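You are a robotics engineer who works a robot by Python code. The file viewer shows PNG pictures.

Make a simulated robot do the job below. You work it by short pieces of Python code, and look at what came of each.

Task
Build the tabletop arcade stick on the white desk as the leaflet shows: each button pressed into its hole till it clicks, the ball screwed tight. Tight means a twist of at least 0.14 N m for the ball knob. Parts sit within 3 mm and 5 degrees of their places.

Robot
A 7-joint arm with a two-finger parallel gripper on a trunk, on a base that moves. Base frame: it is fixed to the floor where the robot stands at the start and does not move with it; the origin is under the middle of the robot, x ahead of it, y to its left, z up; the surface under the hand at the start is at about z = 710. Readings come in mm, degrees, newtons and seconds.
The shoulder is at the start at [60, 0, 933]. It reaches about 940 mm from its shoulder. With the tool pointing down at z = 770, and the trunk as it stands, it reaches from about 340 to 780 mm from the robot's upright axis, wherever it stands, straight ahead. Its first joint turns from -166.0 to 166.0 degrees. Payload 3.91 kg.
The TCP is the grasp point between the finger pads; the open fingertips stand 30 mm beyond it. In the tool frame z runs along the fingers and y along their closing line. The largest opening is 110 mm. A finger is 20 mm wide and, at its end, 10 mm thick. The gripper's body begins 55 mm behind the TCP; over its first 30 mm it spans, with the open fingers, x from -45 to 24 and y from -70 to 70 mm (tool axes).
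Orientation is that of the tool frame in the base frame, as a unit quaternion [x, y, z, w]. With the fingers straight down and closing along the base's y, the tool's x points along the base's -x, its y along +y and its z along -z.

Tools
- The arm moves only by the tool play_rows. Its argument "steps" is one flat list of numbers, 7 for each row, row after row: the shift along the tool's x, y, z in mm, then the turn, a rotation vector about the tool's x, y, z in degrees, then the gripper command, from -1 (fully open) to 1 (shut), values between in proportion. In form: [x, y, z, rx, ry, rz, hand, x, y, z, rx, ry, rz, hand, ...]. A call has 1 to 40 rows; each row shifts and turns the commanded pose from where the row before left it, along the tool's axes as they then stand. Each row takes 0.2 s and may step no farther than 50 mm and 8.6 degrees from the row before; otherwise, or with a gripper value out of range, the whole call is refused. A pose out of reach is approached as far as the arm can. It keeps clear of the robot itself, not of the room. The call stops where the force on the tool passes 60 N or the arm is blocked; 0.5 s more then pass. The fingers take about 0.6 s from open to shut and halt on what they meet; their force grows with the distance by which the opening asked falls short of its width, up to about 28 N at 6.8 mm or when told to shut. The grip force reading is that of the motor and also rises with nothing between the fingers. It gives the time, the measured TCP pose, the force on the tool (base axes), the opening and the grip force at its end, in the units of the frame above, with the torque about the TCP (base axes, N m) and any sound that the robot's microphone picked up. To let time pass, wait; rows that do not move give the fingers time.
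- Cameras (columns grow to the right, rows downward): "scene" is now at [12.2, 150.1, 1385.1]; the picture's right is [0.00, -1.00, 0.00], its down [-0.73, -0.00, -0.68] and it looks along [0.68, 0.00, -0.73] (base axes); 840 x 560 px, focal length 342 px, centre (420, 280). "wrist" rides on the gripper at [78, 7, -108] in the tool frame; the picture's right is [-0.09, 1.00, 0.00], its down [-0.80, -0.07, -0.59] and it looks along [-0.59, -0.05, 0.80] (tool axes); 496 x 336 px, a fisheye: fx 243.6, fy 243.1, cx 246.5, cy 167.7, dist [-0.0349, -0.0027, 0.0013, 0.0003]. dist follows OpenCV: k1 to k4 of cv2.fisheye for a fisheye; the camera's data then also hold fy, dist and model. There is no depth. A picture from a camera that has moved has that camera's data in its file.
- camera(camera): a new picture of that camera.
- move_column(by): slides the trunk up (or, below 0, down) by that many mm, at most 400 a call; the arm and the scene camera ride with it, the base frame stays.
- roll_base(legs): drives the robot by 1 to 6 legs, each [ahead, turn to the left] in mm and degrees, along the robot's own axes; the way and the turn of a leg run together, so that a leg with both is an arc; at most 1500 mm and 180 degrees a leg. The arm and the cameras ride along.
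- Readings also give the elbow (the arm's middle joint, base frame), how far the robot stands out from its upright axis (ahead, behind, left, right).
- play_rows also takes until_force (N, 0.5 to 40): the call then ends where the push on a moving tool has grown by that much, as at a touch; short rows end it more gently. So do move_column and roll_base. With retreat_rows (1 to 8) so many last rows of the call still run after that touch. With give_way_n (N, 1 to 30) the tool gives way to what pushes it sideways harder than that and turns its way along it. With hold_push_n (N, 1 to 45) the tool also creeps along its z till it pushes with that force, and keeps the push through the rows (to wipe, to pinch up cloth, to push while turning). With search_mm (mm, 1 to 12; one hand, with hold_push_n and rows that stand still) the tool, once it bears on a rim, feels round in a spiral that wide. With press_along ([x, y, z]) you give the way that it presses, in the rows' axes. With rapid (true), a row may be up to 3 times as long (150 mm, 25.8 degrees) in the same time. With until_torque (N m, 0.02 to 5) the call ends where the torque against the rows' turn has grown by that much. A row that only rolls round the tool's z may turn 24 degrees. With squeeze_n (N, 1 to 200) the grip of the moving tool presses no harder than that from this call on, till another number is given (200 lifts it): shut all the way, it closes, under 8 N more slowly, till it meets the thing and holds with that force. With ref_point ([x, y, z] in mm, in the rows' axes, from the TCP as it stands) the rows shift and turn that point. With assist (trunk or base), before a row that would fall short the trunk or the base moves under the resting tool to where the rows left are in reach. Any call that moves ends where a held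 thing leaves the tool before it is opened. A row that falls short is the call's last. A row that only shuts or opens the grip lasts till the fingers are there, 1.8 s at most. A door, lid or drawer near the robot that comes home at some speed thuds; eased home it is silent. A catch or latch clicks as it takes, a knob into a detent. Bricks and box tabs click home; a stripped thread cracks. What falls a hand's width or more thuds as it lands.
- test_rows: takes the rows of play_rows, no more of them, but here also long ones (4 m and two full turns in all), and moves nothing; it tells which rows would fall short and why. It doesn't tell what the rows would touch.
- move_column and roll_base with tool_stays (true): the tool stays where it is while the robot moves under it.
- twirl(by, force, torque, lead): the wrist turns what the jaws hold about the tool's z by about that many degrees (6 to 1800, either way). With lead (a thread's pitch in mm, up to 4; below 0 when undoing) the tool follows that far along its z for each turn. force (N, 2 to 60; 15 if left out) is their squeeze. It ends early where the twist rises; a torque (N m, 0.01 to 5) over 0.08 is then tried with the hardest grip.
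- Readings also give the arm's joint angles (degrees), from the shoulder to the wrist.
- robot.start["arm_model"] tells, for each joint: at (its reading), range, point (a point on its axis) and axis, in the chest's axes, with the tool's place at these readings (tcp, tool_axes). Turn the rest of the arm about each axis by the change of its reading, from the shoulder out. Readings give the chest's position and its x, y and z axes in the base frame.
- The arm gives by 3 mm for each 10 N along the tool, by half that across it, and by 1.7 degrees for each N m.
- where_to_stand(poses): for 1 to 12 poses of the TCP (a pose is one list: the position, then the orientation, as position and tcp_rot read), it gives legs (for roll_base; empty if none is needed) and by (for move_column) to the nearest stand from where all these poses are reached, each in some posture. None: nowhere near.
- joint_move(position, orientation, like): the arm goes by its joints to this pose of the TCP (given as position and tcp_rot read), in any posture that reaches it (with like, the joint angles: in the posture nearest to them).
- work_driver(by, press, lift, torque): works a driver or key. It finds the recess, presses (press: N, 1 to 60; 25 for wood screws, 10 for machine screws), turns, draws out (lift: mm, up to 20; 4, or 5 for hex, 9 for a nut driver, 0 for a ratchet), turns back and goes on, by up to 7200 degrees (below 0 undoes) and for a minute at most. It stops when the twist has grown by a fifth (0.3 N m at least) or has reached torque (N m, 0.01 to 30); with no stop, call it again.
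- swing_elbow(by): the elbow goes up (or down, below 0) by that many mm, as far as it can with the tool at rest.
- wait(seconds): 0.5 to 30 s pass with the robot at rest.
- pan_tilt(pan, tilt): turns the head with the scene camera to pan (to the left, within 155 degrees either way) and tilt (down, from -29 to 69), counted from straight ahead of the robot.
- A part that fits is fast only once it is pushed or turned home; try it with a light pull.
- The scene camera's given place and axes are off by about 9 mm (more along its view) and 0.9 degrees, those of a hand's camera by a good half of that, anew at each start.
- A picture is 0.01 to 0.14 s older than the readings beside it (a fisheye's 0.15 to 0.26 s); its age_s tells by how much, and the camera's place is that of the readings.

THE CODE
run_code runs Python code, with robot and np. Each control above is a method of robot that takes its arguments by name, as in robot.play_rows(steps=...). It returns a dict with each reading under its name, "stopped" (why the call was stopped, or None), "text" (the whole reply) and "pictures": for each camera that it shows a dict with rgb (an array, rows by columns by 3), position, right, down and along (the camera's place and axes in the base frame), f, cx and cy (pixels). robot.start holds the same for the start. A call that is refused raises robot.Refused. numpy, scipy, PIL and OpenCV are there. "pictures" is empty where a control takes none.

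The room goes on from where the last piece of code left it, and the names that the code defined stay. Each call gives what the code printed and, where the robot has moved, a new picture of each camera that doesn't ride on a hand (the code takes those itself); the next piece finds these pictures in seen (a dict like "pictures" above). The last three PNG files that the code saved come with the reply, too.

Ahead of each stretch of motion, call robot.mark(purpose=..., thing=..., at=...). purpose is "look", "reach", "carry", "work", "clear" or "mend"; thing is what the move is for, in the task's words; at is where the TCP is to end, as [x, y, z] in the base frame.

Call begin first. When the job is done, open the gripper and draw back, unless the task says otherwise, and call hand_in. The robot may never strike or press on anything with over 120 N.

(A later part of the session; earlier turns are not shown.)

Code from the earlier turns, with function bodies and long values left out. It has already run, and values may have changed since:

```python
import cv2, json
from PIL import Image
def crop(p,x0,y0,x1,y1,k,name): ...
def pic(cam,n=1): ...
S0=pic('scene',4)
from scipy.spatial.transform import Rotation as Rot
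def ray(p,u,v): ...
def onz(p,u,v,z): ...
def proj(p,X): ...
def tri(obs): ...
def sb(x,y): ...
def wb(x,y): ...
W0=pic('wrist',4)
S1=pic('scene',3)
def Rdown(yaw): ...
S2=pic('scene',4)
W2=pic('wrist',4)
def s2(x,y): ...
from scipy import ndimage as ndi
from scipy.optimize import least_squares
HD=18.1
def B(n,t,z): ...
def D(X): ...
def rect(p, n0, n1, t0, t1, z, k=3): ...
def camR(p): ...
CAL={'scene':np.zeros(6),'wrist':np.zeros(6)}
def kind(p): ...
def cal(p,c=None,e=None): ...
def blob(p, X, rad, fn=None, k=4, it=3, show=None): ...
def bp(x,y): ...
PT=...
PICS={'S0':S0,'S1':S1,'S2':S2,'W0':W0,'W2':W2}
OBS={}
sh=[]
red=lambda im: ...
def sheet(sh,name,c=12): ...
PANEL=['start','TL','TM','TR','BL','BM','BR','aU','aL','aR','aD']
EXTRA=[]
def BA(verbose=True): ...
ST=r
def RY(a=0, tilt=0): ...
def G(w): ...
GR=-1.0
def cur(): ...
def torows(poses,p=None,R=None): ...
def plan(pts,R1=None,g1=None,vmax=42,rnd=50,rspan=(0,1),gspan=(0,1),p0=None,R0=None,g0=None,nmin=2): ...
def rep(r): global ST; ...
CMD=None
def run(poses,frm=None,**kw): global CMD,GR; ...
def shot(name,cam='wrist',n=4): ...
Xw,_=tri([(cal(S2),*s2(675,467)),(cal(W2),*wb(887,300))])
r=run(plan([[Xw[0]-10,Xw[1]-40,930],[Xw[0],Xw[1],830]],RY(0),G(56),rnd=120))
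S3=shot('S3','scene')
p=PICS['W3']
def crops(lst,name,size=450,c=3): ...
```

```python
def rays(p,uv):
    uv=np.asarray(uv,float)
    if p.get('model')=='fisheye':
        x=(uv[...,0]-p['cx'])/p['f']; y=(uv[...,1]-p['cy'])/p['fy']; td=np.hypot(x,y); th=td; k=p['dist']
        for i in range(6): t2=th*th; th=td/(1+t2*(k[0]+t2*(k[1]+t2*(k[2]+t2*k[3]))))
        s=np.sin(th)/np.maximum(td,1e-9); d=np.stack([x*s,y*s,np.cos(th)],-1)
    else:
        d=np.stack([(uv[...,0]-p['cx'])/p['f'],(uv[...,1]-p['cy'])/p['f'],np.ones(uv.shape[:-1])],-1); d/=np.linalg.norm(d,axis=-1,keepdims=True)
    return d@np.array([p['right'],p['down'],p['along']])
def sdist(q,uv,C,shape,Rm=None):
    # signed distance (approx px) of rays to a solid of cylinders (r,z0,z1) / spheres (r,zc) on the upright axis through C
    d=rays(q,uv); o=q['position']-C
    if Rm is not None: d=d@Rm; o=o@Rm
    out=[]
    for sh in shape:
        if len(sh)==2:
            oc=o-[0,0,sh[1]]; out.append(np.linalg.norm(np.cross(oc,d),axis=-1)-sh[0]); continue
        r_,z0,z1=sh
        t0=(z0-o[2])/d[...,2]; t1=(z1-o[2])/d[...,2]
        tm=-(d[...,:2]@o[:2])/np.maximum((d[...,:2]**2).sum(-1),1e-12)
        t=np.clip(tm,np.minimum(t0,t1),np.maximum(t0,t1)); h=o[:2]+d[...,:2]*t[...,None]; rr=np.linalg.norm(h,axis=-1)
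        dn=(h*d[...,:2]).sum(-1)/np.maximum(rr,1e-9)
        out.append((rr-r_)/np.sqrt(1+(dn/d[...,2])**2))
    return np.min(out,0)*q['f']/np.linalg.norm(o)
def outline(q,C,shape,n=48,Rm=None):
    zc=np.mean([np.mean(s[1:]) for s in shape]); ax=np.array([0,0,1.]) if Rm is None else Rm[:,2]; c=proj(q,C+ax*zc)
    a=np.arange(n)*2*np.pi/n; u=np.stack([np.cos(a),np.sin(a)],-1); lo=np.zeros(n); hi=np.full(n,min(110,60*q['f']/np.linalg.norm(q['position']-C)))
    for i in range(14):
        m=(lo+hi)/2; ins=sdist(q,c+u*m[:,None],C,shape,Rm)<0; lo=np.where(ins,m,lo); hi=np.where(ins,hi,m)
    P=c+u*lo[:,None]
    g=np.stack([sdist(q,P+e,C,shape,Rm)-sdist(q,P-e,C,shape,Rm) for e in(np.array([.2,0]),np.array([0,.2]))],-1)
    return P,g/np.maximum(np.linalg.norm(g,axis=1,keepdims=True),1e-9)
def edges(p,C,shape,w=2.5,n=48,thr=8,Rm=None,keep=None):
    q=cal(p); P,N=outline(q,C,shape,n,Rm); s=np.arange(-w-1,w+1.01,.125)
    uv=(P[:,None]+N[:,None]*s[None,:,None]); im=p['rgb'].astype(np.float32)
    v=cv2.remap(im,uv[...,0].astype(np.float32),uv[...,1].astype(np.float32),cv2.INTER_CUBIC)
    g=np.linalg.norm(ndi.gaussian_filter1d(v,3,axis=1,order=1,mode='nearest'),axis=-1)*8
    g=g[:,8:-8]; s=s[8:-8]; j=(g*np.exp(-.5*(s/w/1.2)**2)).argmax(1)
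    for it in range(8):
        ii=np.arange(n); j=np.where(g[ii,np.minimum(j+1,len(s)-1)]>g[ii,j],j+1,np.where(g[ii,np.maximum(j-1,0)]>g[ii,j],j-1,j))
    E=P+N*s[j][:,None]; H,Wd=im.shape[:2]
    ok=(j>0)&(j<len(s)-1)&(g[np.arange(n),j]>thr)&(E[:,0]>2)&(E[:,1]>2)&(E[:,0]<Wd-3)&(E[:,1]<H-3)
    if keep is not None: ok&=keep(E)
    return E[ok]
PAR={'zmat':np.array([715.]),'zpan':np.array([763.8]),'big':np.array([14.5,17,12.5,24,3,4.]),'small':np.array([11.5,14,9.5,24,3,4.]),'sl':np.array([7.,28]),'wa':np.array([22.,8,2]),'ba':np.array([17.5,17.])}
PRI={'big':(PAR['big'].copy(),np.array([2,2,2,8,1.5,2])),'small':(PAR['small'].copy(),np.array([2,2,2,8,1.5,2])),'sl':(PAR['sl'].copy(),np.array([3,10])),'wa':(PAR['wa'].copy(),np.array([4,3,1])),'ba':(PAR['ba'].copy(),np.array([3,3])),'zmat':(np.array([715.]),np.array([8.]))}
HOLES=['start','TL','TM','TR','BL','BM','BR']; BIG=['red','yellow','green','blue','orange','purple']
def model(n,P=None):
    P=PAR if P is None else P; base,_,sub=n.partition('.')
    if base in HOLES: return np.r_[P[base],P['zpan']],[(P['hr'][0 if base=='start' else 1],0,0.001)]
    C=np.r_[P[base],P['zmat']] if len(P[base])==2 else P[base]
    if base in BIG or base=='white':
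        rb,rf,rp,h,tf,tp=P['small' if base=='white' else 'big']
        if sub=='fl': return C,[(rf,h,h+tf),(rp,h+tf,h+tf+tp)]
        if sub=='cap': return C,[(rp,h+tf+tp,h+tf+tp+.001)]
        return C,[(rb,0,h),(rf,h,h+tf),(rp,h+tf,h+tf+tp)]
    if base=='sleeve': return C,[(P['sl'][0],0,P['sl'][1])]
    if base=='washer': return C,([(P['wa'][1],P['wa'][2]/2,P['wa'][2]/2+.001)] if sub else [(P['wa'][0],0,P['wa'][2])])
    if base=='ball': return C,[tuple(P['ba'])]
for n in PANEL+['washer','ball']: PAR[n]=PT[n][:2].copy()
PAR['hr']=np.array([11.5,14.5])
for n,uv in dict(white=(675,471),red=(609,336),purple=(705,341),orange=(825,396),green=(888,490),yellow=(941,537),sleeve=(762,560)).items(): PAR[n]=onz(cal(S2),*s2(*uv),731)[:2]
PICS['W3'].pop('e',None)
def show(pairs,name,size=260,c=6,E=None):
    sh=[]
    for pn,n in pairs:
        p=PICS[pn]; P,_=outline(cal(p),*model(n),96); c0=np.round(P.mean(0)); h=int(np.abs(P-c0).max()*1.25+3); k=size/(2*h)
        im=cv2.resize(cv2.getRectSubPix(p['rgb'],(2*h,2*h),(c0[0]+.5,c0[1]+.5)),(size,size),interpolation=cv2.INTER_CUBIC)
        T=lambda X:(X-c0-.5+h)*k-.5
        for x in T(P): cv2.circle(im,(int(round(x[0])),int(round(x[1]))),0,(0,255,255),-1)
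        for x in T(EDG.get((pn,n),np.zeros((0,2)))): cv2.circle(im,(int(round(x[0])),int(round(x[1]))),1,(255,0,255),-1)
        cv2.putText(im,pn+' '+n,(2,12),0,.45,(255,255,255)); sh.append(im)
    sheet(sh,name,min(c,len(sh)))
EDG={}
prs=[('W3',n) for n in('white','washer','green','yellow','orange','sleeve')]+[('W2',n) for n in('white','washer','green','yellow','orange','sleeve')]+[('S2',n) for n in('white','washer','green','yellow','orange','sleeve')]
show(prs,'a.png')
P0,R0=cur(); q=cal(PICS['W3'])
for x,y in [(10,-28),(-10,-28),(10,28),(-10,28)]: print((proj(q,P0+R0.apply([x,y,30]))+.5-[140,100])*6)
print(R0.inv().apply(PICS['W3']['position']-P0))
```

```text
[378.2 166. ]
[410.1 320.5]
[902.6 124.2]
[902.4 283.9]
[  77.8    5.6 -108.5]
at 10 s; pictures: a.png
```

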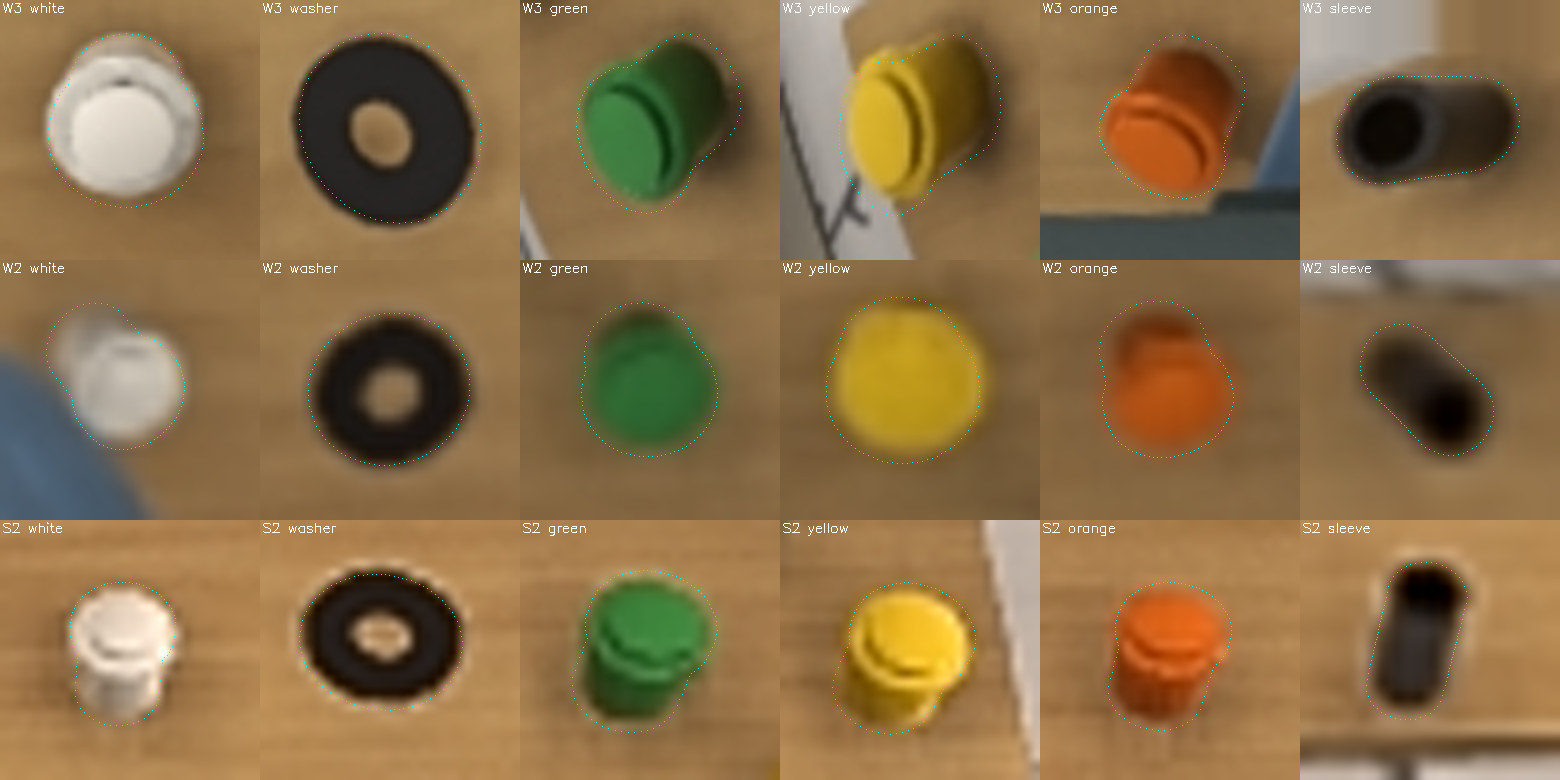

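```python
PRI['hr']=(np.array([11.5,14.5]),np.array([1,1.]))
FING=[]  # (picture, tool point, pixel)
MP=np.array([77.9,6.8,-108.]); 
MR=Rot.from_matrix(np.array([[-0.0872,0.9962,0],[-0.8019,-0.0702,-0.5933],[-0.5911,-0.0517,0.8050]]).T)
def toolcam():
    p=dict(W0); p.pop('e',None); p.pop('_R',None); M=MR.as_matrix(); p['position']=MP; p['right'],p['down'],p['along']=M.T; return p
TC=toolcam()
def fb(x,y): return np.array([140+x/6-.5,100+y/6-.5])
FING=[([10,-28,30],fb(378,165)),([10,28,30],fb(918,122)),([-10,-28,30],fb(407,312)),([-10,28,30],fb(914,276))]
def solve(free=None,pics=None,verbose=True):
    # blocks: (function, keys)
    V={k:v.copy() for k,v in PAR.items()}; V['scene']=CAL['scene'].copy(); V['wrist']=CAL['wrist'].copy()
    blocks=[]; pn=sorted({a for a,b in list(EDG)+list(OBS)})
    if pics: pn=[a for a in pn if a in pics]
    for a in pn:
        V['e'+a]=PICS[a].get('e',np.zeros(6)).copy(); kd=kind(PICS[a]); s=0.8 if kd=='scene' else 0.5
        blocks.append((lambda V,a=a:V['e'+a]/[.5,.5,.5,.06,.06,.06],{'e'+a}))
        for (aa,n),E in EDG.items():
            if aa!=a or len(E)<4: continue
            b=n.partition('.')[0]
            ks={b,'e'+a,kd}|({'zpan','hr'} if b in HOLES else {'zmat',{'white':'small','sleeve':'sl','washer':'wa','ball':'ba'}.get(b,'big')})
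            blocks.append((lambda V,a=a,n=n,E=E,kd=kd,s=s*(1.6 if b in HOLES else 1): sdist(cal(PICS[a],V[kd],V['e'+a]),E,*model(n,V))/s,ks))
        for (aa,n),(uv,sg) in OBS.items():
            if aa==a and n in PANEL: blocks.append((lambda V,a=a,n=n,uv=uv,sg=sg,kd=kd:(proj(cal(PICS[a],V[kd],V['e'+a]),np.r_[V[n],V['zpan']-(0 if n[0]=='a' else 1.2)])-uv)/sg*2,{n,'zpan','e'+a,kd}))
    blocks.append((lambda V:V['scene']/[4,4,7,.55,.55,.55],{'scene'})); blocks.append((lambda V:V['wrist']/[2.5,2.5,4,.33,.33,.33],{'wrist'}))
    blocks.append((lambda V:np.ravel([(proj(cal(TC,V['wrist']),np.array(X,float))-uv)/1.2 for X,uv in FING]),{'wrist'}))
    for k,(m,s) in PRI.items(): blocks.append((lambda V,k=k,m=m,s=s:(V[k]-m)/s,{k}))
    keys=sorted(set().union(*[b[1] for b in blocks])) if free is None else list(free)
    blocks=[b for b in blocks if b[1]&set(keys)]
    off=dict(zip(keys,np.cumsum([0]+[len(V[k]) for k in keys]))); N=sum(len(V[k]) for k in keys)
    for it in range(8):
        H=np.eye(N)*1e-4; g=np.zeros(N); tot=[]
        for f,ks in blocks:
            r0=f(V); J=[]; ix=[]
            for k in ks&set(keys):
                for i in range(len(V[k])):
                    V[k][i]+=1e-3; J.append((f(V)-r0)/1e-3); V[k][i]-=1e-3; ix.append(off[k]+i)
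            J=np.array(J).T; w=1/(1+(r0/1.0)**2) if len(r0)>8 else np.ones(len(r0))
            H[np.ix_(ix,ix)]+=J.T@(J*w[:,None]); g[ix]+=J.T@(w*r0); tot.append(r0)
        dx=-np.linalg.solve(H,g)
        for k in keys: V[k]=V[k]+dx[off[k]:off[k]+len(V[k])]
    sd=np.sqrt(np.diag(np.linalg.inv(H)))
    for k in keys:
        if k in CAL: CAL[k]=V[k]
        elif k in PAR: PAR[k]=V[k]
        else: PICS[k[1:]]['e']=V[k]
        if verbose:
            with np.printoptions(precision=2): print(k,D(np.r_[V[k],0])[:2] if (k in PANEL+BIG+['white','sleeve','washer','ball'] and len(V[k])==2) else V[k],sd[off[k]:off[k]+len(V[k])])
    if verbose: print('median res',np.median(np.abs(np.concatenate(tot))))
prs=[('W3',n) for n in('white','washer','washer.in','green','yellow','orange','sleeve')]+[('W2',n) for n in('washer','green','yellow','orange','sleeve','ball','purple')]+[(s,n) for s in('S0','S2') for n in('white','washer','green','yellow','orange','sleeve','ball','red','purple')]+[('W0',n) for n in ('sleeve','white')]
for it in range(3):
    for a,n in prs: EDG[a,n]=edges(PICS[a],*model(n),w=2.5 if it==0 and a=='W3' else 1.5,n=48 if a=='W3' else 24,thr=5)
    solve(verbose=it==2)
show(prs[:24],'a.png')
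```

```text
BL [522.6    1.66] [0.96 0.7 ]
BM [533.22 -40.68] [0.99 0.68]
BR [527.81 -82.62] [1.01 0.67]
TL [564.35   0.38] [0.97 0.67]
TM [575.09 -42.03] [1.   0.65]
TR [569.76 -83.75] [1.02 0.64]
aD [517.03 107.19] [0.91 0.75]
aL [551.84 140.16] [0.94 0.76]
aR [549.84  72.2 ] [0.93 0.7 ]
aU [584.74 105.09] [0.95 0.76]
ba [16.51 14.88] [0.24 1.2 ]
ball [930.3   10.42] [1.48 1.  ]
big [12.81 16.34 12.16 19.41  2.98  3.58] [0.14 0.14 1.49 0.59 0.66 1.21]
eS0 [ 0.05  0.2  -0.05 -0.02  0.   -0.01] [0.46 0.47 0.48 0.05 0.05 0.05]
eS1 [-0.05  0.01 -0.11  0.01 -0.01 -0.01] [0.46 0.47 0.48 0.05 0.05 0.05]
eS2 [ 0.06 -0.19  0.18  0.02  0.01  0.02] [0.46 0.46 0.48 0.04 0.04 0.05]
eW0 [ 0.08  0.1   0.23 -0.01 -0.03 -0.03] [0.47 0.46 0.47 0.05 0.05 0.05]
eW2 [ 0.03  0.31 -0.47 -0.03  0.01  0.05] [0.44 0.44 0.45 0.05 0.05 0.05]
eW3 [-0.05 -0.38  0.13  0.05  0.01 -0.02] [0.47 0.46 0.48 0.06 0.06 0.05]
green [ 791.68 -111.39] [1.08 0.71]
hr [11.5 14.5] [1. 1.]
orange [908.18 -61.05] [1.22 0.76]
purple [981.34  56.22] [1.3 1. ]
red [988.64 153.15] [1.57 1.15]
scene [4.18 1.6  4.7  0.86 0.37 0.17] [1.72 1.78 1.86 0.13 0.11 0.1 ]
sl [ 6.76 26.03] [0.09 0.63]
sleeve [713.62  13.42] [0.96 0.64]
small [10.79 13.79  9.42 20.89  2.18  3.91] [0.3  0.14 1.56 1.06 1.01 1.32]
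start [618.76  43.75] [0.99 0.7 ]
wa [21.57  7.31  2.38] [0.16 0.1  0.51]
washer [807.08 -32.69] [1.05 0.68]
white [813.26  90.68] [1.04 0.71]
wrist [-0.44  1.79  1.42  0.11 -0.25  0.08] [0.44 0.51 1.55 0.1  0.08 0.09]
yellow [ 736.84 -154.18] [1.08 0.73]
zmat [717.29] [1.63]
zpan [763.4] [1.57]
median res 0.23596710585921343
at 10 s; pictures: a.png
```

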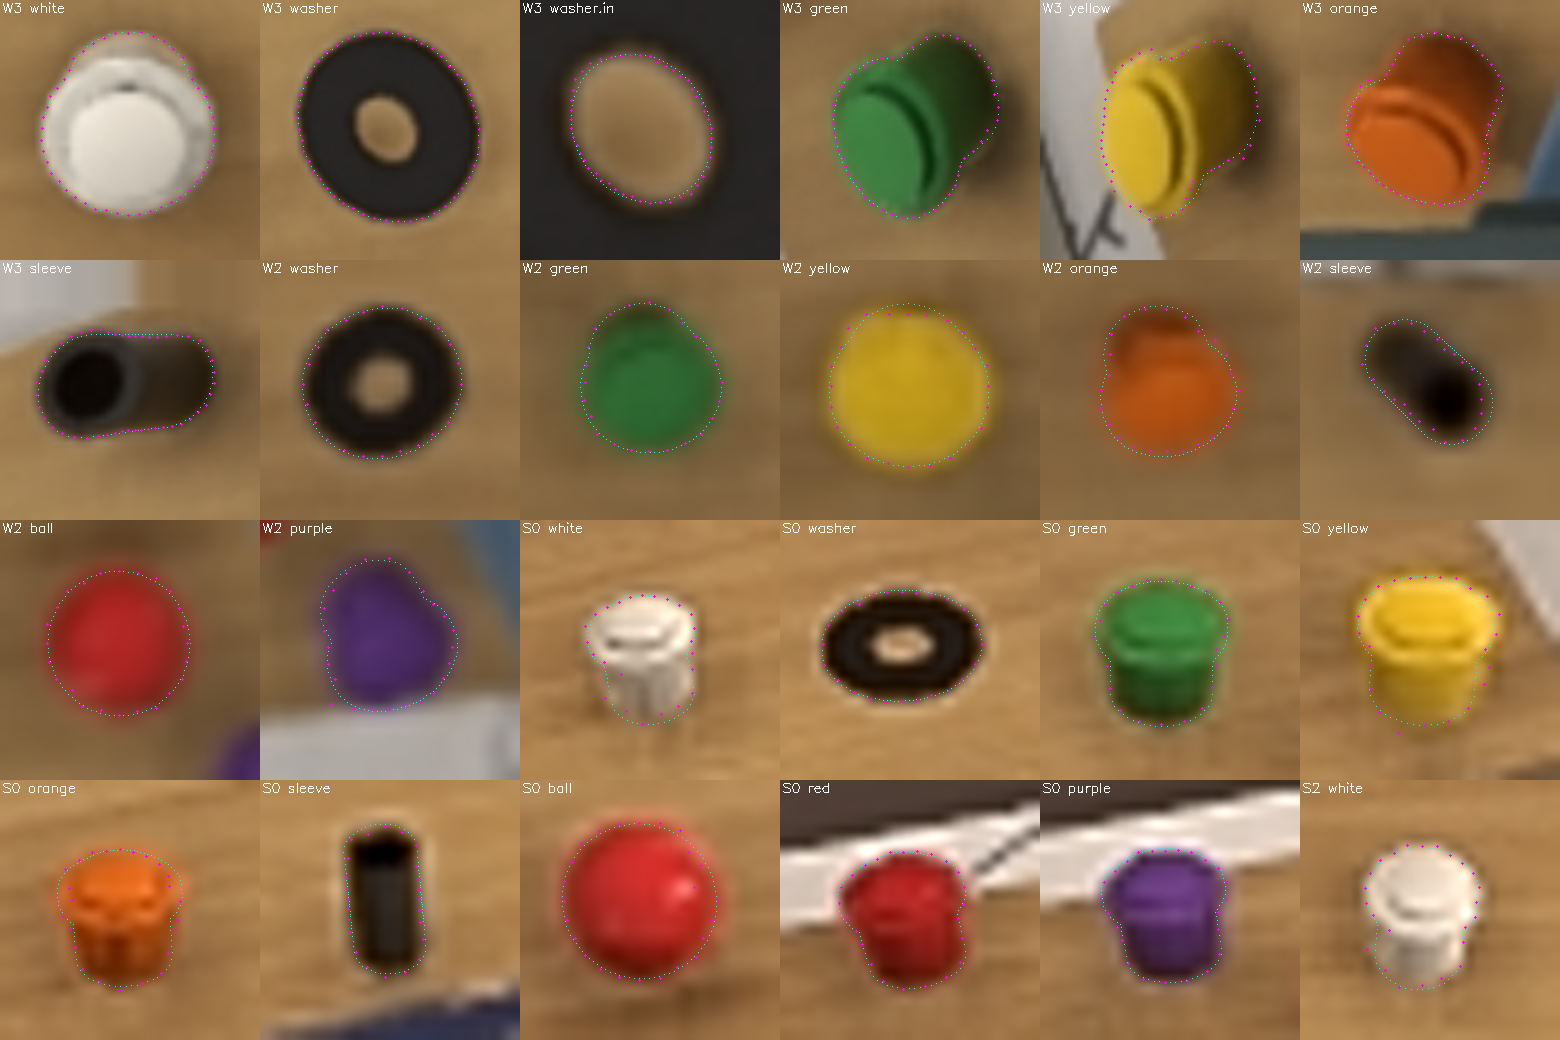

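```python
PAIRS=[]
def addpair(p,P,R): PAIRS.append((R.inv().apply(p['position']-P),R.inv()*camR(p)))
addpair(W0,np.array(robot.start['position']),Rot.from_quat(robot.start['tcp_rot']))
addpair(W2,np.array([651.9,44.4,1148.6]),Rot.from_quat([-0.157,0.988,0.001,0.0]))
addpair(PICS['W3'],*PICS['W3']['tcp'])
def tcp_of(p):
    R=camR(p)*MR.inv(); return p['position']-R.apply(MP),R
def cur(): return tcp_of(robot.camera(camera='wrist')['pictures']['wrist'])
def pstr(P,R):
    x=-R.apply([1,0,0]); z=D(R.apply([0,0,1]))
    return '%s yaw %.1f lean %s'%(D(P),np.degrees(np.arctan2(x[1],x[0]))-HD,np.degrees(np.arcsin(z[:2])))
def rep(r):
    global ST; ST=r
    p=robot.camera(camera='wrist')['pictures']['wrist']; P,R=np.array(r['position']),Rot.from_quat(r['tcp_rot']); addpair(p,P,R)
    ex={k:r[k] for k in r if k not in robot.start and k!='pictures' and not k.startswith('joints allow')}
    print('t',r['time_s'],'stop',r['stopped'],'| read',pstr(P,R),'| cam',pstr(*tcp_of(p)),'\n  F',D(r['ft_force']),'T',r['torque'],'w',r['width'],'gf',r['grasp_force'],'q',r['joint angles'],ex)
def XY(n,z): return np.r_[PAR[n][:2],z]
robot.mark(purpose='reach',thing='white button',at=list(XY('white',768.5)))
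r=run(plan([XY('white',800),XY('white',768.5)],RY(0),G(42),vmax=22))
p=shot('W4'); crop(p,130,70,370,220,5,'a.png')
show([('W4','white'),('W4','washer'),('W4','green'),('W4','orange')],'b.png')
```

```text
aim [813.3  90.7 768.5]
t 10.8 stop None | read [814.4  90.2 767.4] yaw -0.0 lean [-0.2  0. ] | cam [815.1  91.2 767.2] yaw -0.1 lean [-0.2  0. ] 
  F [ 0.1  0.3 -0.1] T [-0.01, -0.01, 0.02] w 41.9 gf 0.1 q [-7.6, 54.6, 1.4, 91.6, -1.9, 34.1, 9.9] {}
at 11 s; pictures: scene, a.png, b.png
```

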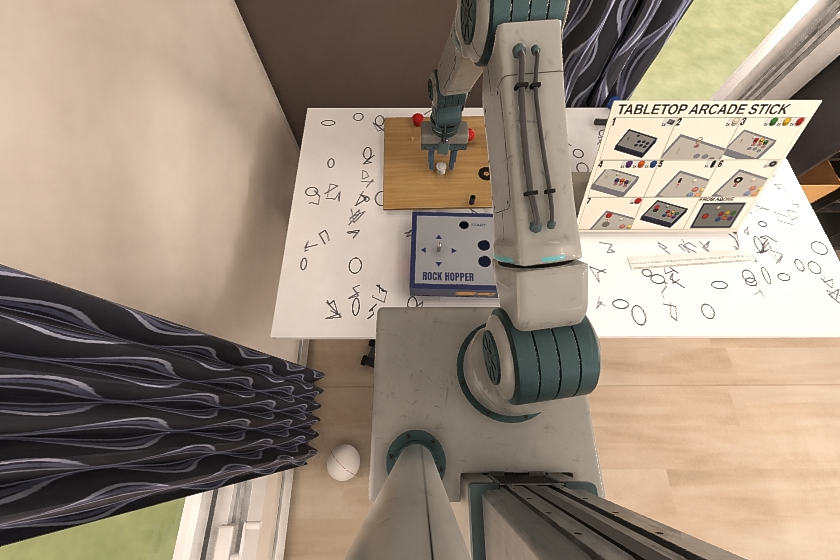

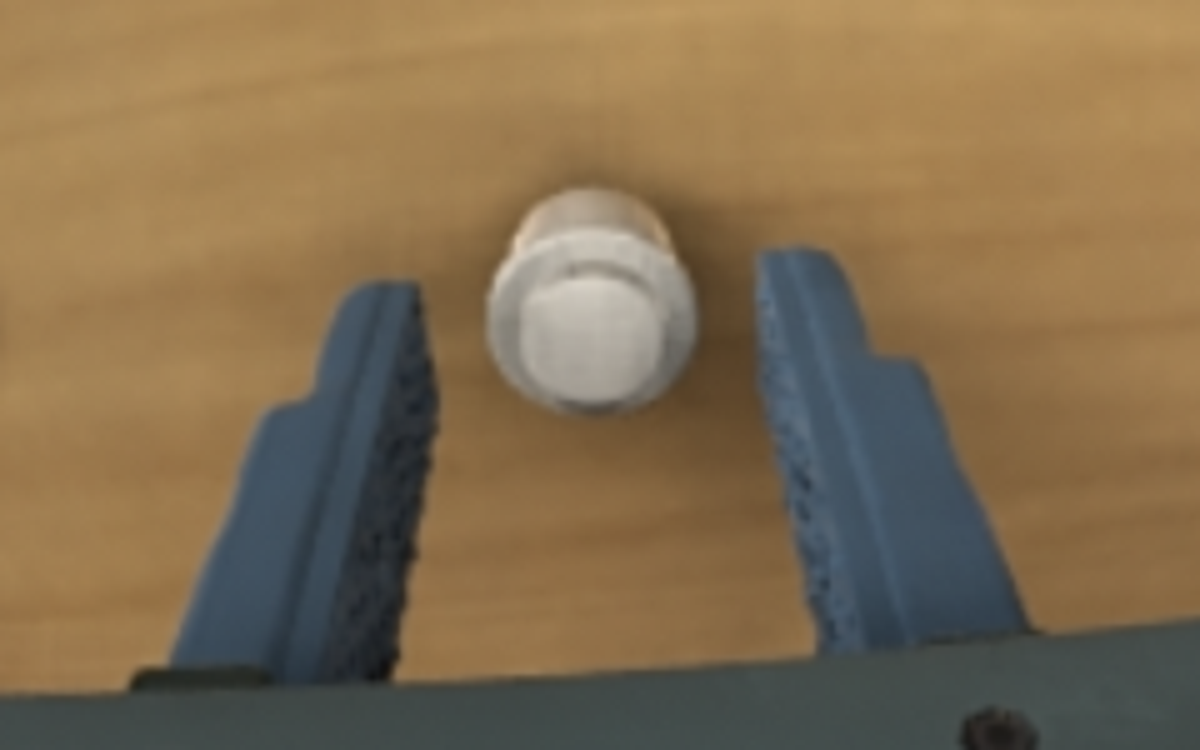

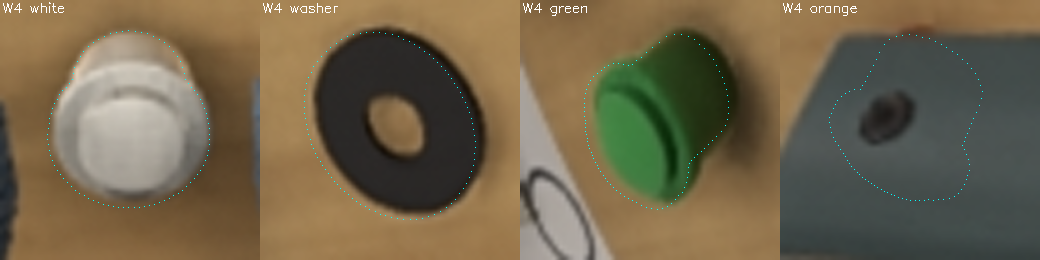

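```python
new=[('W4',n) for n in('white','washer','washer.in','green')]
def fb5(x,y): return np.array([130+x/5-.5,70+y/5-.5])
FING+=[([10,-21,30],fb5(417,283)),([10,21,30],fb5(759,252)),([-10,-21,30],fb5(440,405)),([-10,21,30],fb5(758,378))]
for it in range(3):
    for a,n in new: EDG[a,n]=edges(PICS[a],*model(n),w=3 if it==0 else 1.5,thr=5)
    if it>0:
        for a in('W3','W4'): EDG[a,'white.cap']=edges(PICS[a],*model('white.cap'),w=1.2,thr=5)
    solve(verbose=it==2)
show(new+[('W4','white.cap'),('W3','white.cap'),('W3','white'),('W3','washer')],'b.png',size=360,c=4)
for X,uv in FING: print(X,proj(cal(TC),np.array(X,float))-uv)
def intool(p,X):
    P,R=tcp_of(p); return R.inv().apply(X-P)
print(intool(PICS['W4'],model('white')[0]))
```

```text
BL [522.84   1.57] [0.9  0.63]
BM [533.49 -40.81] [0.93 0.61]
BR [528.09 -82.79] [0.95 0.61]
TL [564.61   0.3 ] [0.9  0.59]
TM [575.38 -42.15] [0.93 0.58]
TR [570.07 -83.92] [0.95 0.57]
aD [517.21 107.2 ] [0.85 0.68]
aL [552.03 140.24] [0.87 0.67]
aR [550.06  72.2 ] [0.86 0.62]
aU [584.98 105.12] [0.87 0.68]
ba [16.55 14.88] [0.24 1.2 ]
ball [931.58  10.55] [1.38 0.87]
big [12.92 16.35 12.65 19.04  3.41  3.14] [0.12 0.12 1.07 0.47 0.54 0.83]
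eS0 [ 0.04  0.2  -0.04 -0.02  0.   -0.01] [0.45 0.46 0.48 0.05 0.05 0.05]
eS1 [-0.02  0.03 -0.1   0.01 -0.   -0.01] [0.46 0.47 0.48 0.05 0.05 0.05]
eS2 [ 0.05 -0.21  0.17  0.02  0.    0.02] [0.46 0.46 0.48 0.04 0.04 0.05]
eW0 [-0.08 -0.04  0.23 -0.   -0.05 -0.02] [0.46 0.46 0.47 0.05 0.05 0.05]
eW2 [ 0.04  0.26 -0.42 -0.02  0.01  0.06] [0.44 0.44 0.45 0.05 0.05 0.05]
eW3 [ 0.16 -0.79  1.37  0.05  0.06 -0.  ] [0.36 0.37 0.37 0.05 0.05 0.05]
eW4 [-0.1   0.63 -1.27 -0.02 -0.03 -0.03] [0.37 0.37 0.39 0.06 0.06 0.05]
green [ 792.63 -111.68] [0.97 0.59]
hr [11.5 14.5] [1. 1.]
orange [909.53 -61.11] [1.07 0.62]
purple [982.75  56.46] [1.15 0.84]
red [989.94 153.56] [1.46 1.  ]
scene [4.61 1.65 4.81 0.83 0.34 0.15] [1.68 1.75 1.83 0.13 0.11 0.1 ]
sl [ 6.77 26.06] [0.09 0.61]
sleeve [714.29  13.52] [0.87 0.52]
small [11.79 13.95 10.46 16.93  2.92  6.58] [0.19 0.11 0.08 0.97 0.98 0.37]
start [619.06  43.75] [0.91 0.61]
wa [21.7   7.13  2.35] [0.12 0.07 0.34]
washer [808.04 -32.57] [0.93 0.54]
white [815.67  90.84] [0.91 0.54]
wrist [-0.18  1.82  1.55  0.08 -0.29  0.03] [0.38 0.46 1.5  0.1  0.07 0.09]
yellow [ 737.69 -154.56] [0.98 0.63]
zmat [715.46] [1.51]
zpan [762.24] [1.5]
median res 0.2564819645889511
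[10, -28, 30] [ 0.4 -0.9]
[10, 28, 30] [-1.4 -0.8]
[-10, -28, 30] [0.8 0.7]
[-10, 28, 30] [-0.8  0.6]
[10, -21, 30] [ 0.7 -1.1]
[10, 21, 30] [-1.2 -0.2]
[-10, -21, 30] [0.8 0.9]
[-10, 21, 30] [-0.4  1.6]
[-0.7 -0.3 51.7]
at 11 s; pictures: b.png
```

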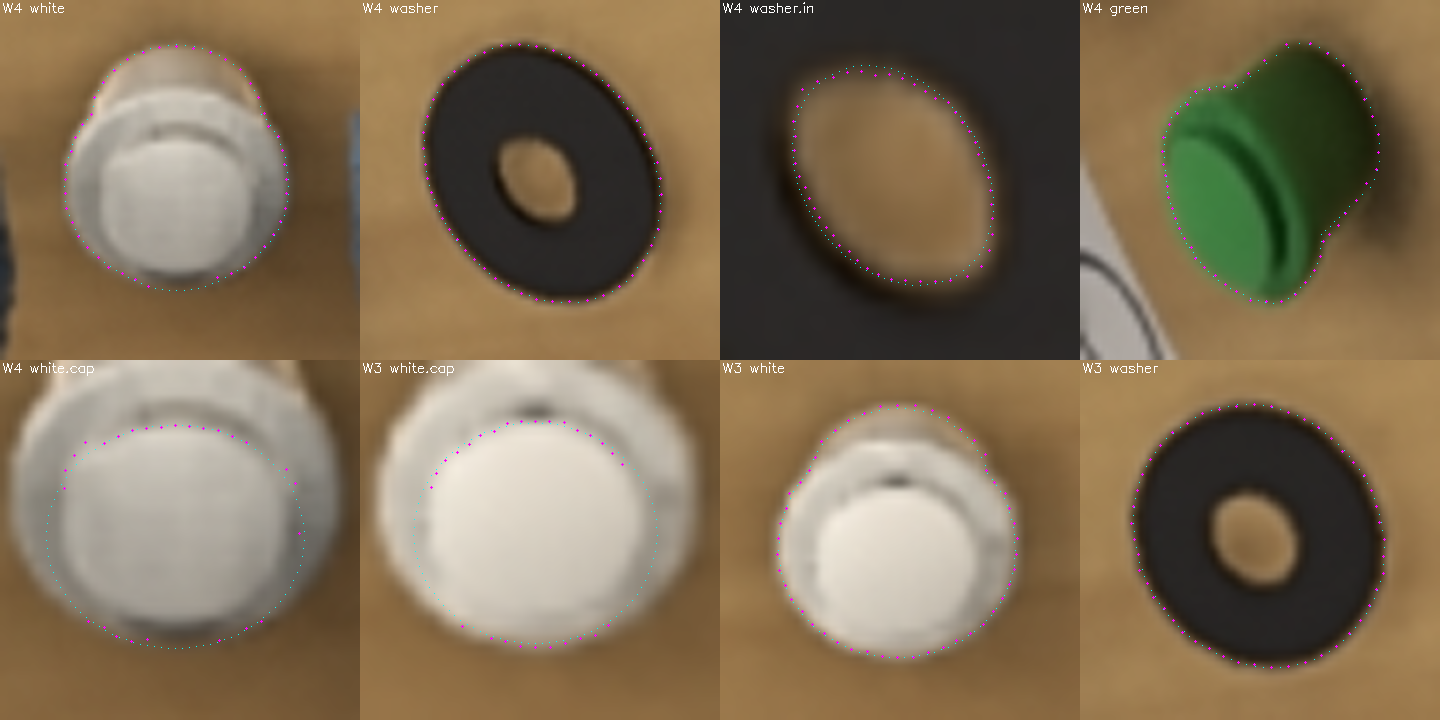

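```python
import inspect
ESIG=np.array([.9,.9,.9,.1,.1,.1])
def solve(free=None,pics=None,verbose=True,only=None):
    V={k:v.copy() for k,v in PAR.items()}; V['scene']=CAL['scene'].copy(); V['wrist']=CAL['wrist'].copy()
    blocks=[]; pn=sorted({a for a,b in list(EDG)+list(OBS)})
    if pics: pn=[a for a in pn if a in pics]
    for a in pn:
        V['e'+a]=PICS[a].get('e',np.zeros(6)).copy(); kd=kind(PICS[a]); s=0.8 if kd=='scene' else 0.5
        blocks.append((lambda V,a=a:V['e'+a]/ESIG,{'e'+a}))
        for (aa,n),E in EDG.items():
            if aa!=a or len(E)<4: continue
            b=n.partition('.')[0]
            ks={b,'e'+a,kd}|({'zpan','hr'} if b in HOLES else {'zpan','sh'} if b=='shaft' else {'zmat',{'white':'small','sleeve':'sl','washer':'wa','ball':'ba'}.get(b,'big')})
            blocks.append((lambda V,a=a,n=n,E=E,kd=kd,s=s: sdist(cal(PICS[a],V[kd],V['e'+a]),E,*model(n,V))/s,ks))
        for (aa,n),(uv,sg) in OBS.items():
            if aa==a and n in PANEL: blocks.append((lambda V,a=a,n=n,uv=uv,sg=sg,kd=kd:(proj(cal(PICS[a],V[kd],V['e'+a]),np.r_[V[n],V['zpan']-(0 if n[0]=='a' else 1.2)])-uv)/sg*2,{n,'zpan','e'+a,kd}))
    blocks.append((lambda V:V['scene']/[4,4,7,.55,.55,.55],{'scene'})); blocks.append((lambda V:V['wrist']/[2.5,2.5,4,.33,.33,.33],{'wrist'}))
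    blocks.append((lambda V:np.ravel([(proj(cal(TC,V['wrist']),np.array(X,float))-uv)/1.2 for X,uv in FING]),{'wrist'}))
    for k,(m,s) in PRI.items(): blocks.append((lambda V,k=k,m=m,s=s:(V[k]-m)/s,{k}))
    keys=sorted(set().union(*[b[1] for b in blocks])) if free is None else list(free)
    blocks=[b for b in blocks if b[1]&set(keys)]
    off=dict(zip(keys,np.cumsum([0]+[len(V[k]) for k in keys]))); N=sum(len(V[k]) for k in keys)
    for it in range(8):
        H=np.eye(N)*1e-4; g=np.zeros(N); tot=[]
        for f,ks in blocks:
            r0=f(V); J=[]; ix=[]
            for k in ks&set(keys):
                for i in range(len(V[k])):
                    V[k][i]+=1e-3; J.append((f(V)-r0)/1e-3); V[k][i]-=1e-3; ix.append(off[k]+i)
            J=np.array(J).T; w=1/(1+(r0/1.0)**2) if len(r0)>8 else np.ones(len(r0))
            H[np.ix_(ix,ix)]+=J.T@(J*w[:,None]); g[ix]+=J.T@(w*r0); tot.append(r0)
        dx=-np.linalg.solve(H,g)
        for k in keys: V[k]=V[k]+dx[off[k]:off[k]+len(V[k])]
    sd=np.sqrt(np.diag(np.linalg.inv(H)))
    for k in keys:
        if k in CAL: CAL[k]=V[k]
        elif k in PAR: PAR[k]=V[k]
        else: PICS[k[1:]]['e']=V[k]
        if verbose and (only is None or k in only):
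            with np.printoptions(precision=2): print(k,D(np.r_[V[k],0])[:2] if (k in PANEL+BIG+['white','sleeve','washer','ball','shaft'] and len(V[k])==2) else V[k],sd[off[k]:off[k]+len(V[k])])
def intool(p,X):
    q=cal(p); t=cal(TC); M=np.array([q['right'],q['down'],q['along']]); Mt=np.array([t['right'],t['down'],t['along']])
    return t['position']+Mt.T@(M@(X-q['position']))
for a in('W3','W4'): EDG.pop((a,'white.cap'))
PAR['small']=np.array([11.5,13.9,9.2,18.5,3,3.])
def circ(cx,cy,rx,ry,k,c0,a0=0,a1=360): 
    a=np.radians(np.arange(a0,a1,20)); return np.array([c0(cx+rx*np.cos(x),cy+ry*np.sin(x)) for x in a])
EDG['W4','white.cap']=circ(591,340,71,63,5,fb5)
solve(verbose=False)
for it in range(2):
    for a in('W3','W4'):
        for n in('white','white.fl'): EDG[a,n]=edges(PICS[a],*model(n),w=1.5,thr=5)
    EDG['W4','white.cap']=edges(PICS['W4'],*model('white.cap'),w=.8,thr=5)
    solve(verbose=it==1,only=['small','big','white','zmat','zpan','wrist','eW3','eW4'])
show([('W4','white'),('W4','white.fl'),('W4','white.cap'),('W3','white.cap')],'b.png',size=360,c=4)
print(intool(PICS['W4'],model('white')[0]))
```

```text
big [12.95 16.36 12.47 19.02  3.39  3.33] [0.12 0.13 1.06 0.48 0.54 0.83]
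eW3 [ 0.29 -0.82  1.71  0.08  0.03 -0.  ] [0.63 0.64 0.63 0.08 0.08 0.07]
eW4 [-0.13  0.46 -1.57 -0.02  0.03 -0.04] [0.64 0.62 0.66 0.09 0.09 0.07]
small [11.34 13.89  9.22 20.6   0.75  4.12] [0.2  0.1  0.08 0.66 0.5  0.28]
white [815.04  90.93] [1.09 0.76]
wrist [-0.18  1.92  2.04  0.14 -0.3  -0.01] [0.41 0.49 1.56 0.12 0.1  0.12]
zmat [714.81] [1.7]
zpan [761.15] [1.65]
[-0.6 -0.3 54. ]
at 11 s; pictures: b.png
```

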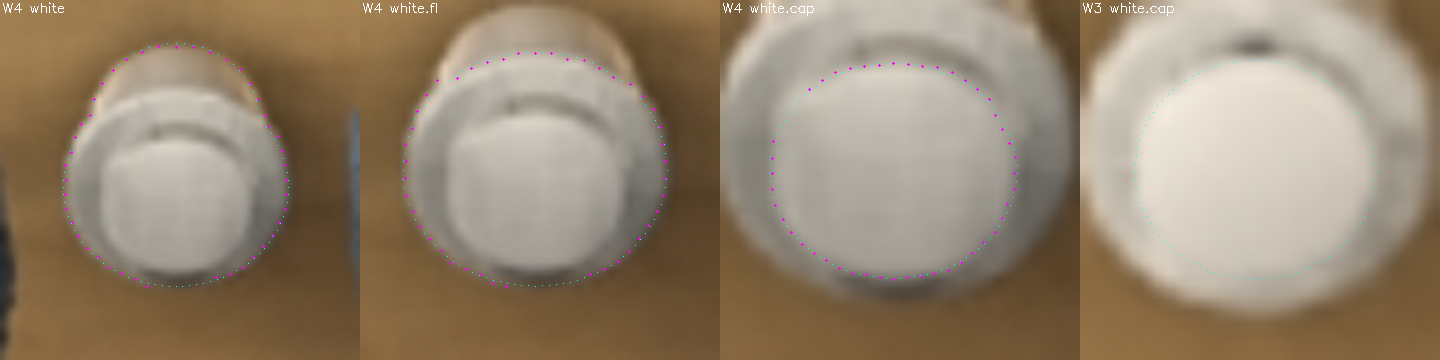

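```python
for i in range(4):
    p=robot.camera(camera='wrist')['pictures']['wrist']
    a=cv2.cvtColor(p['rgb'],cv2.COLOR_RGB2GRAY)[100:160,60:150].astype(np.float32); b=cv2.cvtColor(PICS['W4']['rgb'],cv2.COLOR_RGB2GRAY)[100:160,60:150].astype(np.float32)
    print(p['age_s'],p['position'],PICS['W4']['position'],cv2.phaseCorrelate(a,b)[0],np.abs(a-b).mean())
print([x[0] for x in PAIRS])
print(ST['text'])
AM=robot.start['arm_model']
def fk(q):
    P=np.array(AM['tcp']); R=Rot.from_matrix(np.array(AM['tool_axes']).T)
    for i in range(6,-1,-1):
        Ri=Rot.from_rotvec(np.array(AM['axis'][i])*np.radians(q[i]-AM['at'][i])); o=np.array(AM['point'][i]); P=o+Ri.apply(P-o); R=Ri*R
    return P,R
print(fk([-8.2, 47.1, 1.2, 94.2, -2.1, 38.7, 10.6])[0],fk(ST['joint angles'])[0])
```

```text
0.185 [670.7 322.4 875.5] [670.7 322.4 875.5] (-0.003774624584167441, 0.03235600153459828) 3.8479629
0.185 [670.7 322.4 875.5] [670.7 322.4 875.5] (0.017311850933147355, -0.018583648786332674) 3.8527777
0.185 [670.7 322.4 875.5] [670.7 322.4 875.5] (-0.01295620207766035, -0.03420467326030874) 6.2411113
0.185 [670.7 322.4 875.5] [670.7 322.4 875.5] (0.055307174478691934, -0.015000107993468959) 1.1192592
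[array([  76.7,    7. , -108. ]), array([  78.8,    7.2, -107.5]), array([  77.8,    5.6, -108.5]), array([  77.2,    7.8, -107.8])]
time_s: 10.8
position: [746.1, 338.8, 767.4]
tcp_rot: [-0.157, 0.988, 0.0, -0.002]
ft_force: [0.0, 0.3, -0.1]
torque: [-0.01, -0.01, 0.02]
width: 41.9
grasp_force: 0.1
joint angles: [-7.6, 54.6, 1.4, 91.6, -1.9, 34.1, 9.9]
elbow: [545.7, 234.8, 1243.6]
joints allow a turn about the tool's z of: [210.0, -220.0]
trunk travel left (down, up): [-498.0, 112.0]
robot x, y, heading: [190.6, 73.0, 18.1]
stands out: [664.0, 257.0, 258.0, 258.0]
chest position: [192.1, 71.1, 1053.9]
chest axes: [[0.951, 0.3093, -0.0003], [-0.3093, 0.951, -0.0001], [0.0002, 0.0002, 1.0]]
head pan, tilt: [0.0, 68.8]
[ 605.9   85.3 -223.4] [ 610.5   83.3 -285.3]
at 11 s; pictures: none, as the robot has not moved
```

```python
P,R=cur()
r=run([(P+[0,0,-5],R,G(36)),(P+[0,0,-5],R,G(36)),(P+[0,0,-5],R,1)])
p=shot('W5'); crop(p,170,80,330,180,7,'a.png')
def held(p,n,C0,w=2.5,keep=None,fixz=False,name='h.png',tilt=False,thr=5):
    # fit the held part in the tool frame (returns place of its foot's middle)
    t=dict(TC); t['rgb']=p['rgb']; t.pop('e',None); sh=model(n)[1]; Rm=np.diag([1.,-1,-1]); C=np.array(C0,float); q=cal(t)
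    for it in range(3):
        E=edges(t,C,sh,w=w if it==0 else 1.5,n=72,thr=thr,Rm=Rm,keep=keep)
        s=least_squares(lambda x:np.r_[sdist(q,E,x,sh,Rm)/.4,(x[2]-C0[2])/(.05 if fixz else 5)],C,loss='cauchy'); C=s.x
    P,_=outline(q,C,sh,96,Rm); c0=np.round(P.mean(0)); h=int(np.abs(P-c0).max()*1.4+4); size=500; k=size/(2*h)
    im=cv2.resize(cv2.getRectSubPix(p['rgb'],(2*h,2*h),(c0[0]+.5,c0[1]+.5)),(size,size),interpolation=cv2.INTER_CUBIC); T=lambda X:(X-c0-.5+h)*k-.5
    for x in T(P): cv2.circle(im,(int(round(x[0])),int(round(x[1]))),0,(0,255,255),-1)
    for x in T(E): cv2.circle(im,(int(round(x[0])),int(round(x[1]))),1,(255,0,255),-1)
    if name: Image.fromarray(im).save(name)
    return C
Hc=held(p,'white',[0,0,49]); print(Hc)
```

```text
aim [815.1  91.2 762.2]
t 11.7 stop None | read [813.4  91.7 762.5] yaw -0.0 lean [-0.2  0. ] | cam [814.9  92.1 763.3] yaw -0.0 lean [-0.2  0. ] 
  F [0.3 0.2 0.2] T [0.0, -0.02, -0.03] w 26.4 gf 28.5 q [-7.7, 55.1, 1.4, 91.4, -1.9, 33.8, 10.0] {'mean force': [-0.06, -0.06, 0.14]}
[-3.7 -0.8 54.1]
at 12 s; pictures: scene, a.png, h.png
```

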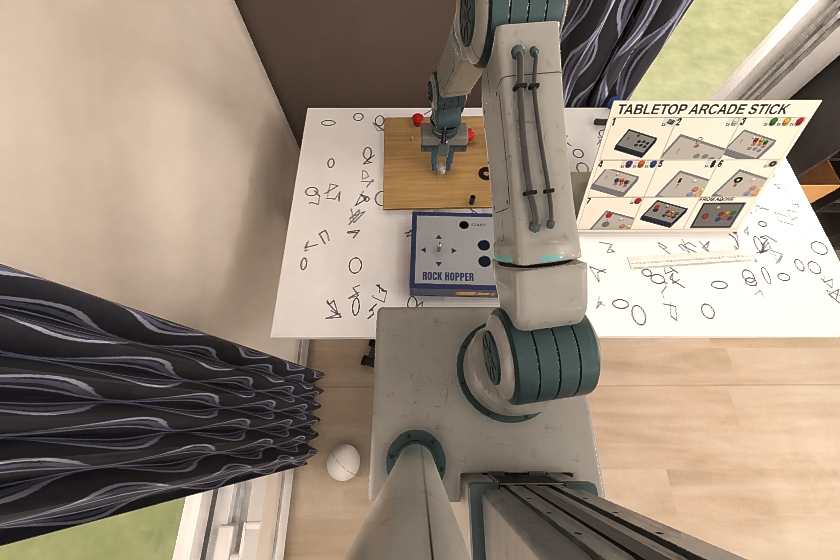

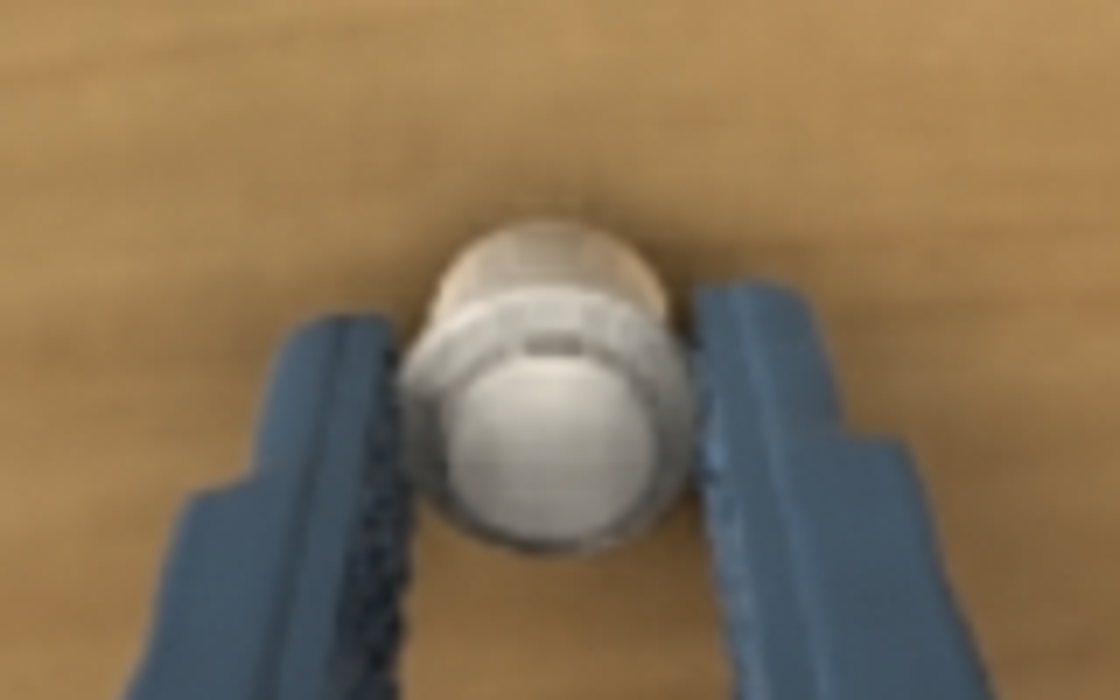

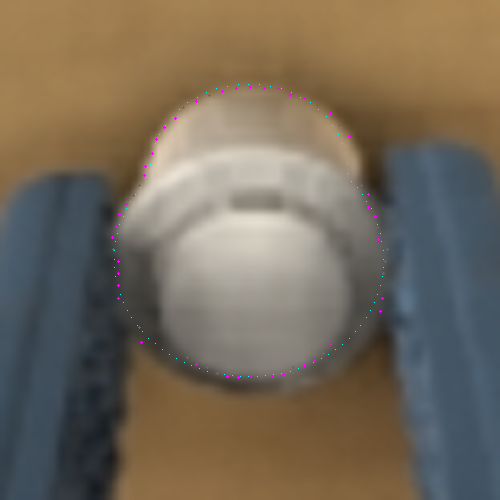

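```python
Hc=held(p,'white',[-0.6,0,49],w=1.2,fixz=True); print(Hc)
robot.mark(purpose='carry',thing='white button',at=list(XY('start',792)))
P,R=cur(); R1=RY(0); T=XY('start',822)-R1.apply([Hc[0],Hc[1],0])
r=run(plan([P+[0,0,90],T+[0,0,32],T],R1,1,rnd=45))
p=shot('W6'); crop(p,100,0,400,200,4,'a.png')
Hc=held(p,'white',Hc,w=1.5,fixz=True); print(Hc)
```

```text
[-0.5  0.1 49. ]
aim [618.7  43.6 822. ]
t 14.2 stop None | read [617.8  43.7 821. ] yaw -0.0 lean [-0.2  0. ] | cam [619.1  42.9 821.3] yaw -0.1 lean [-0.3  0.1] 
  F [0.6 0.  0.3] T [0.02, -0.03, -0.01] w 26.4 gf 28.2 q [-4.6, 31.8, 1.2, 133.7, -2.0, 14.8, 7.5] {}
[-0.6  0.1 49. ]
at 14 s; pictures: scene, a.png, h.png
```

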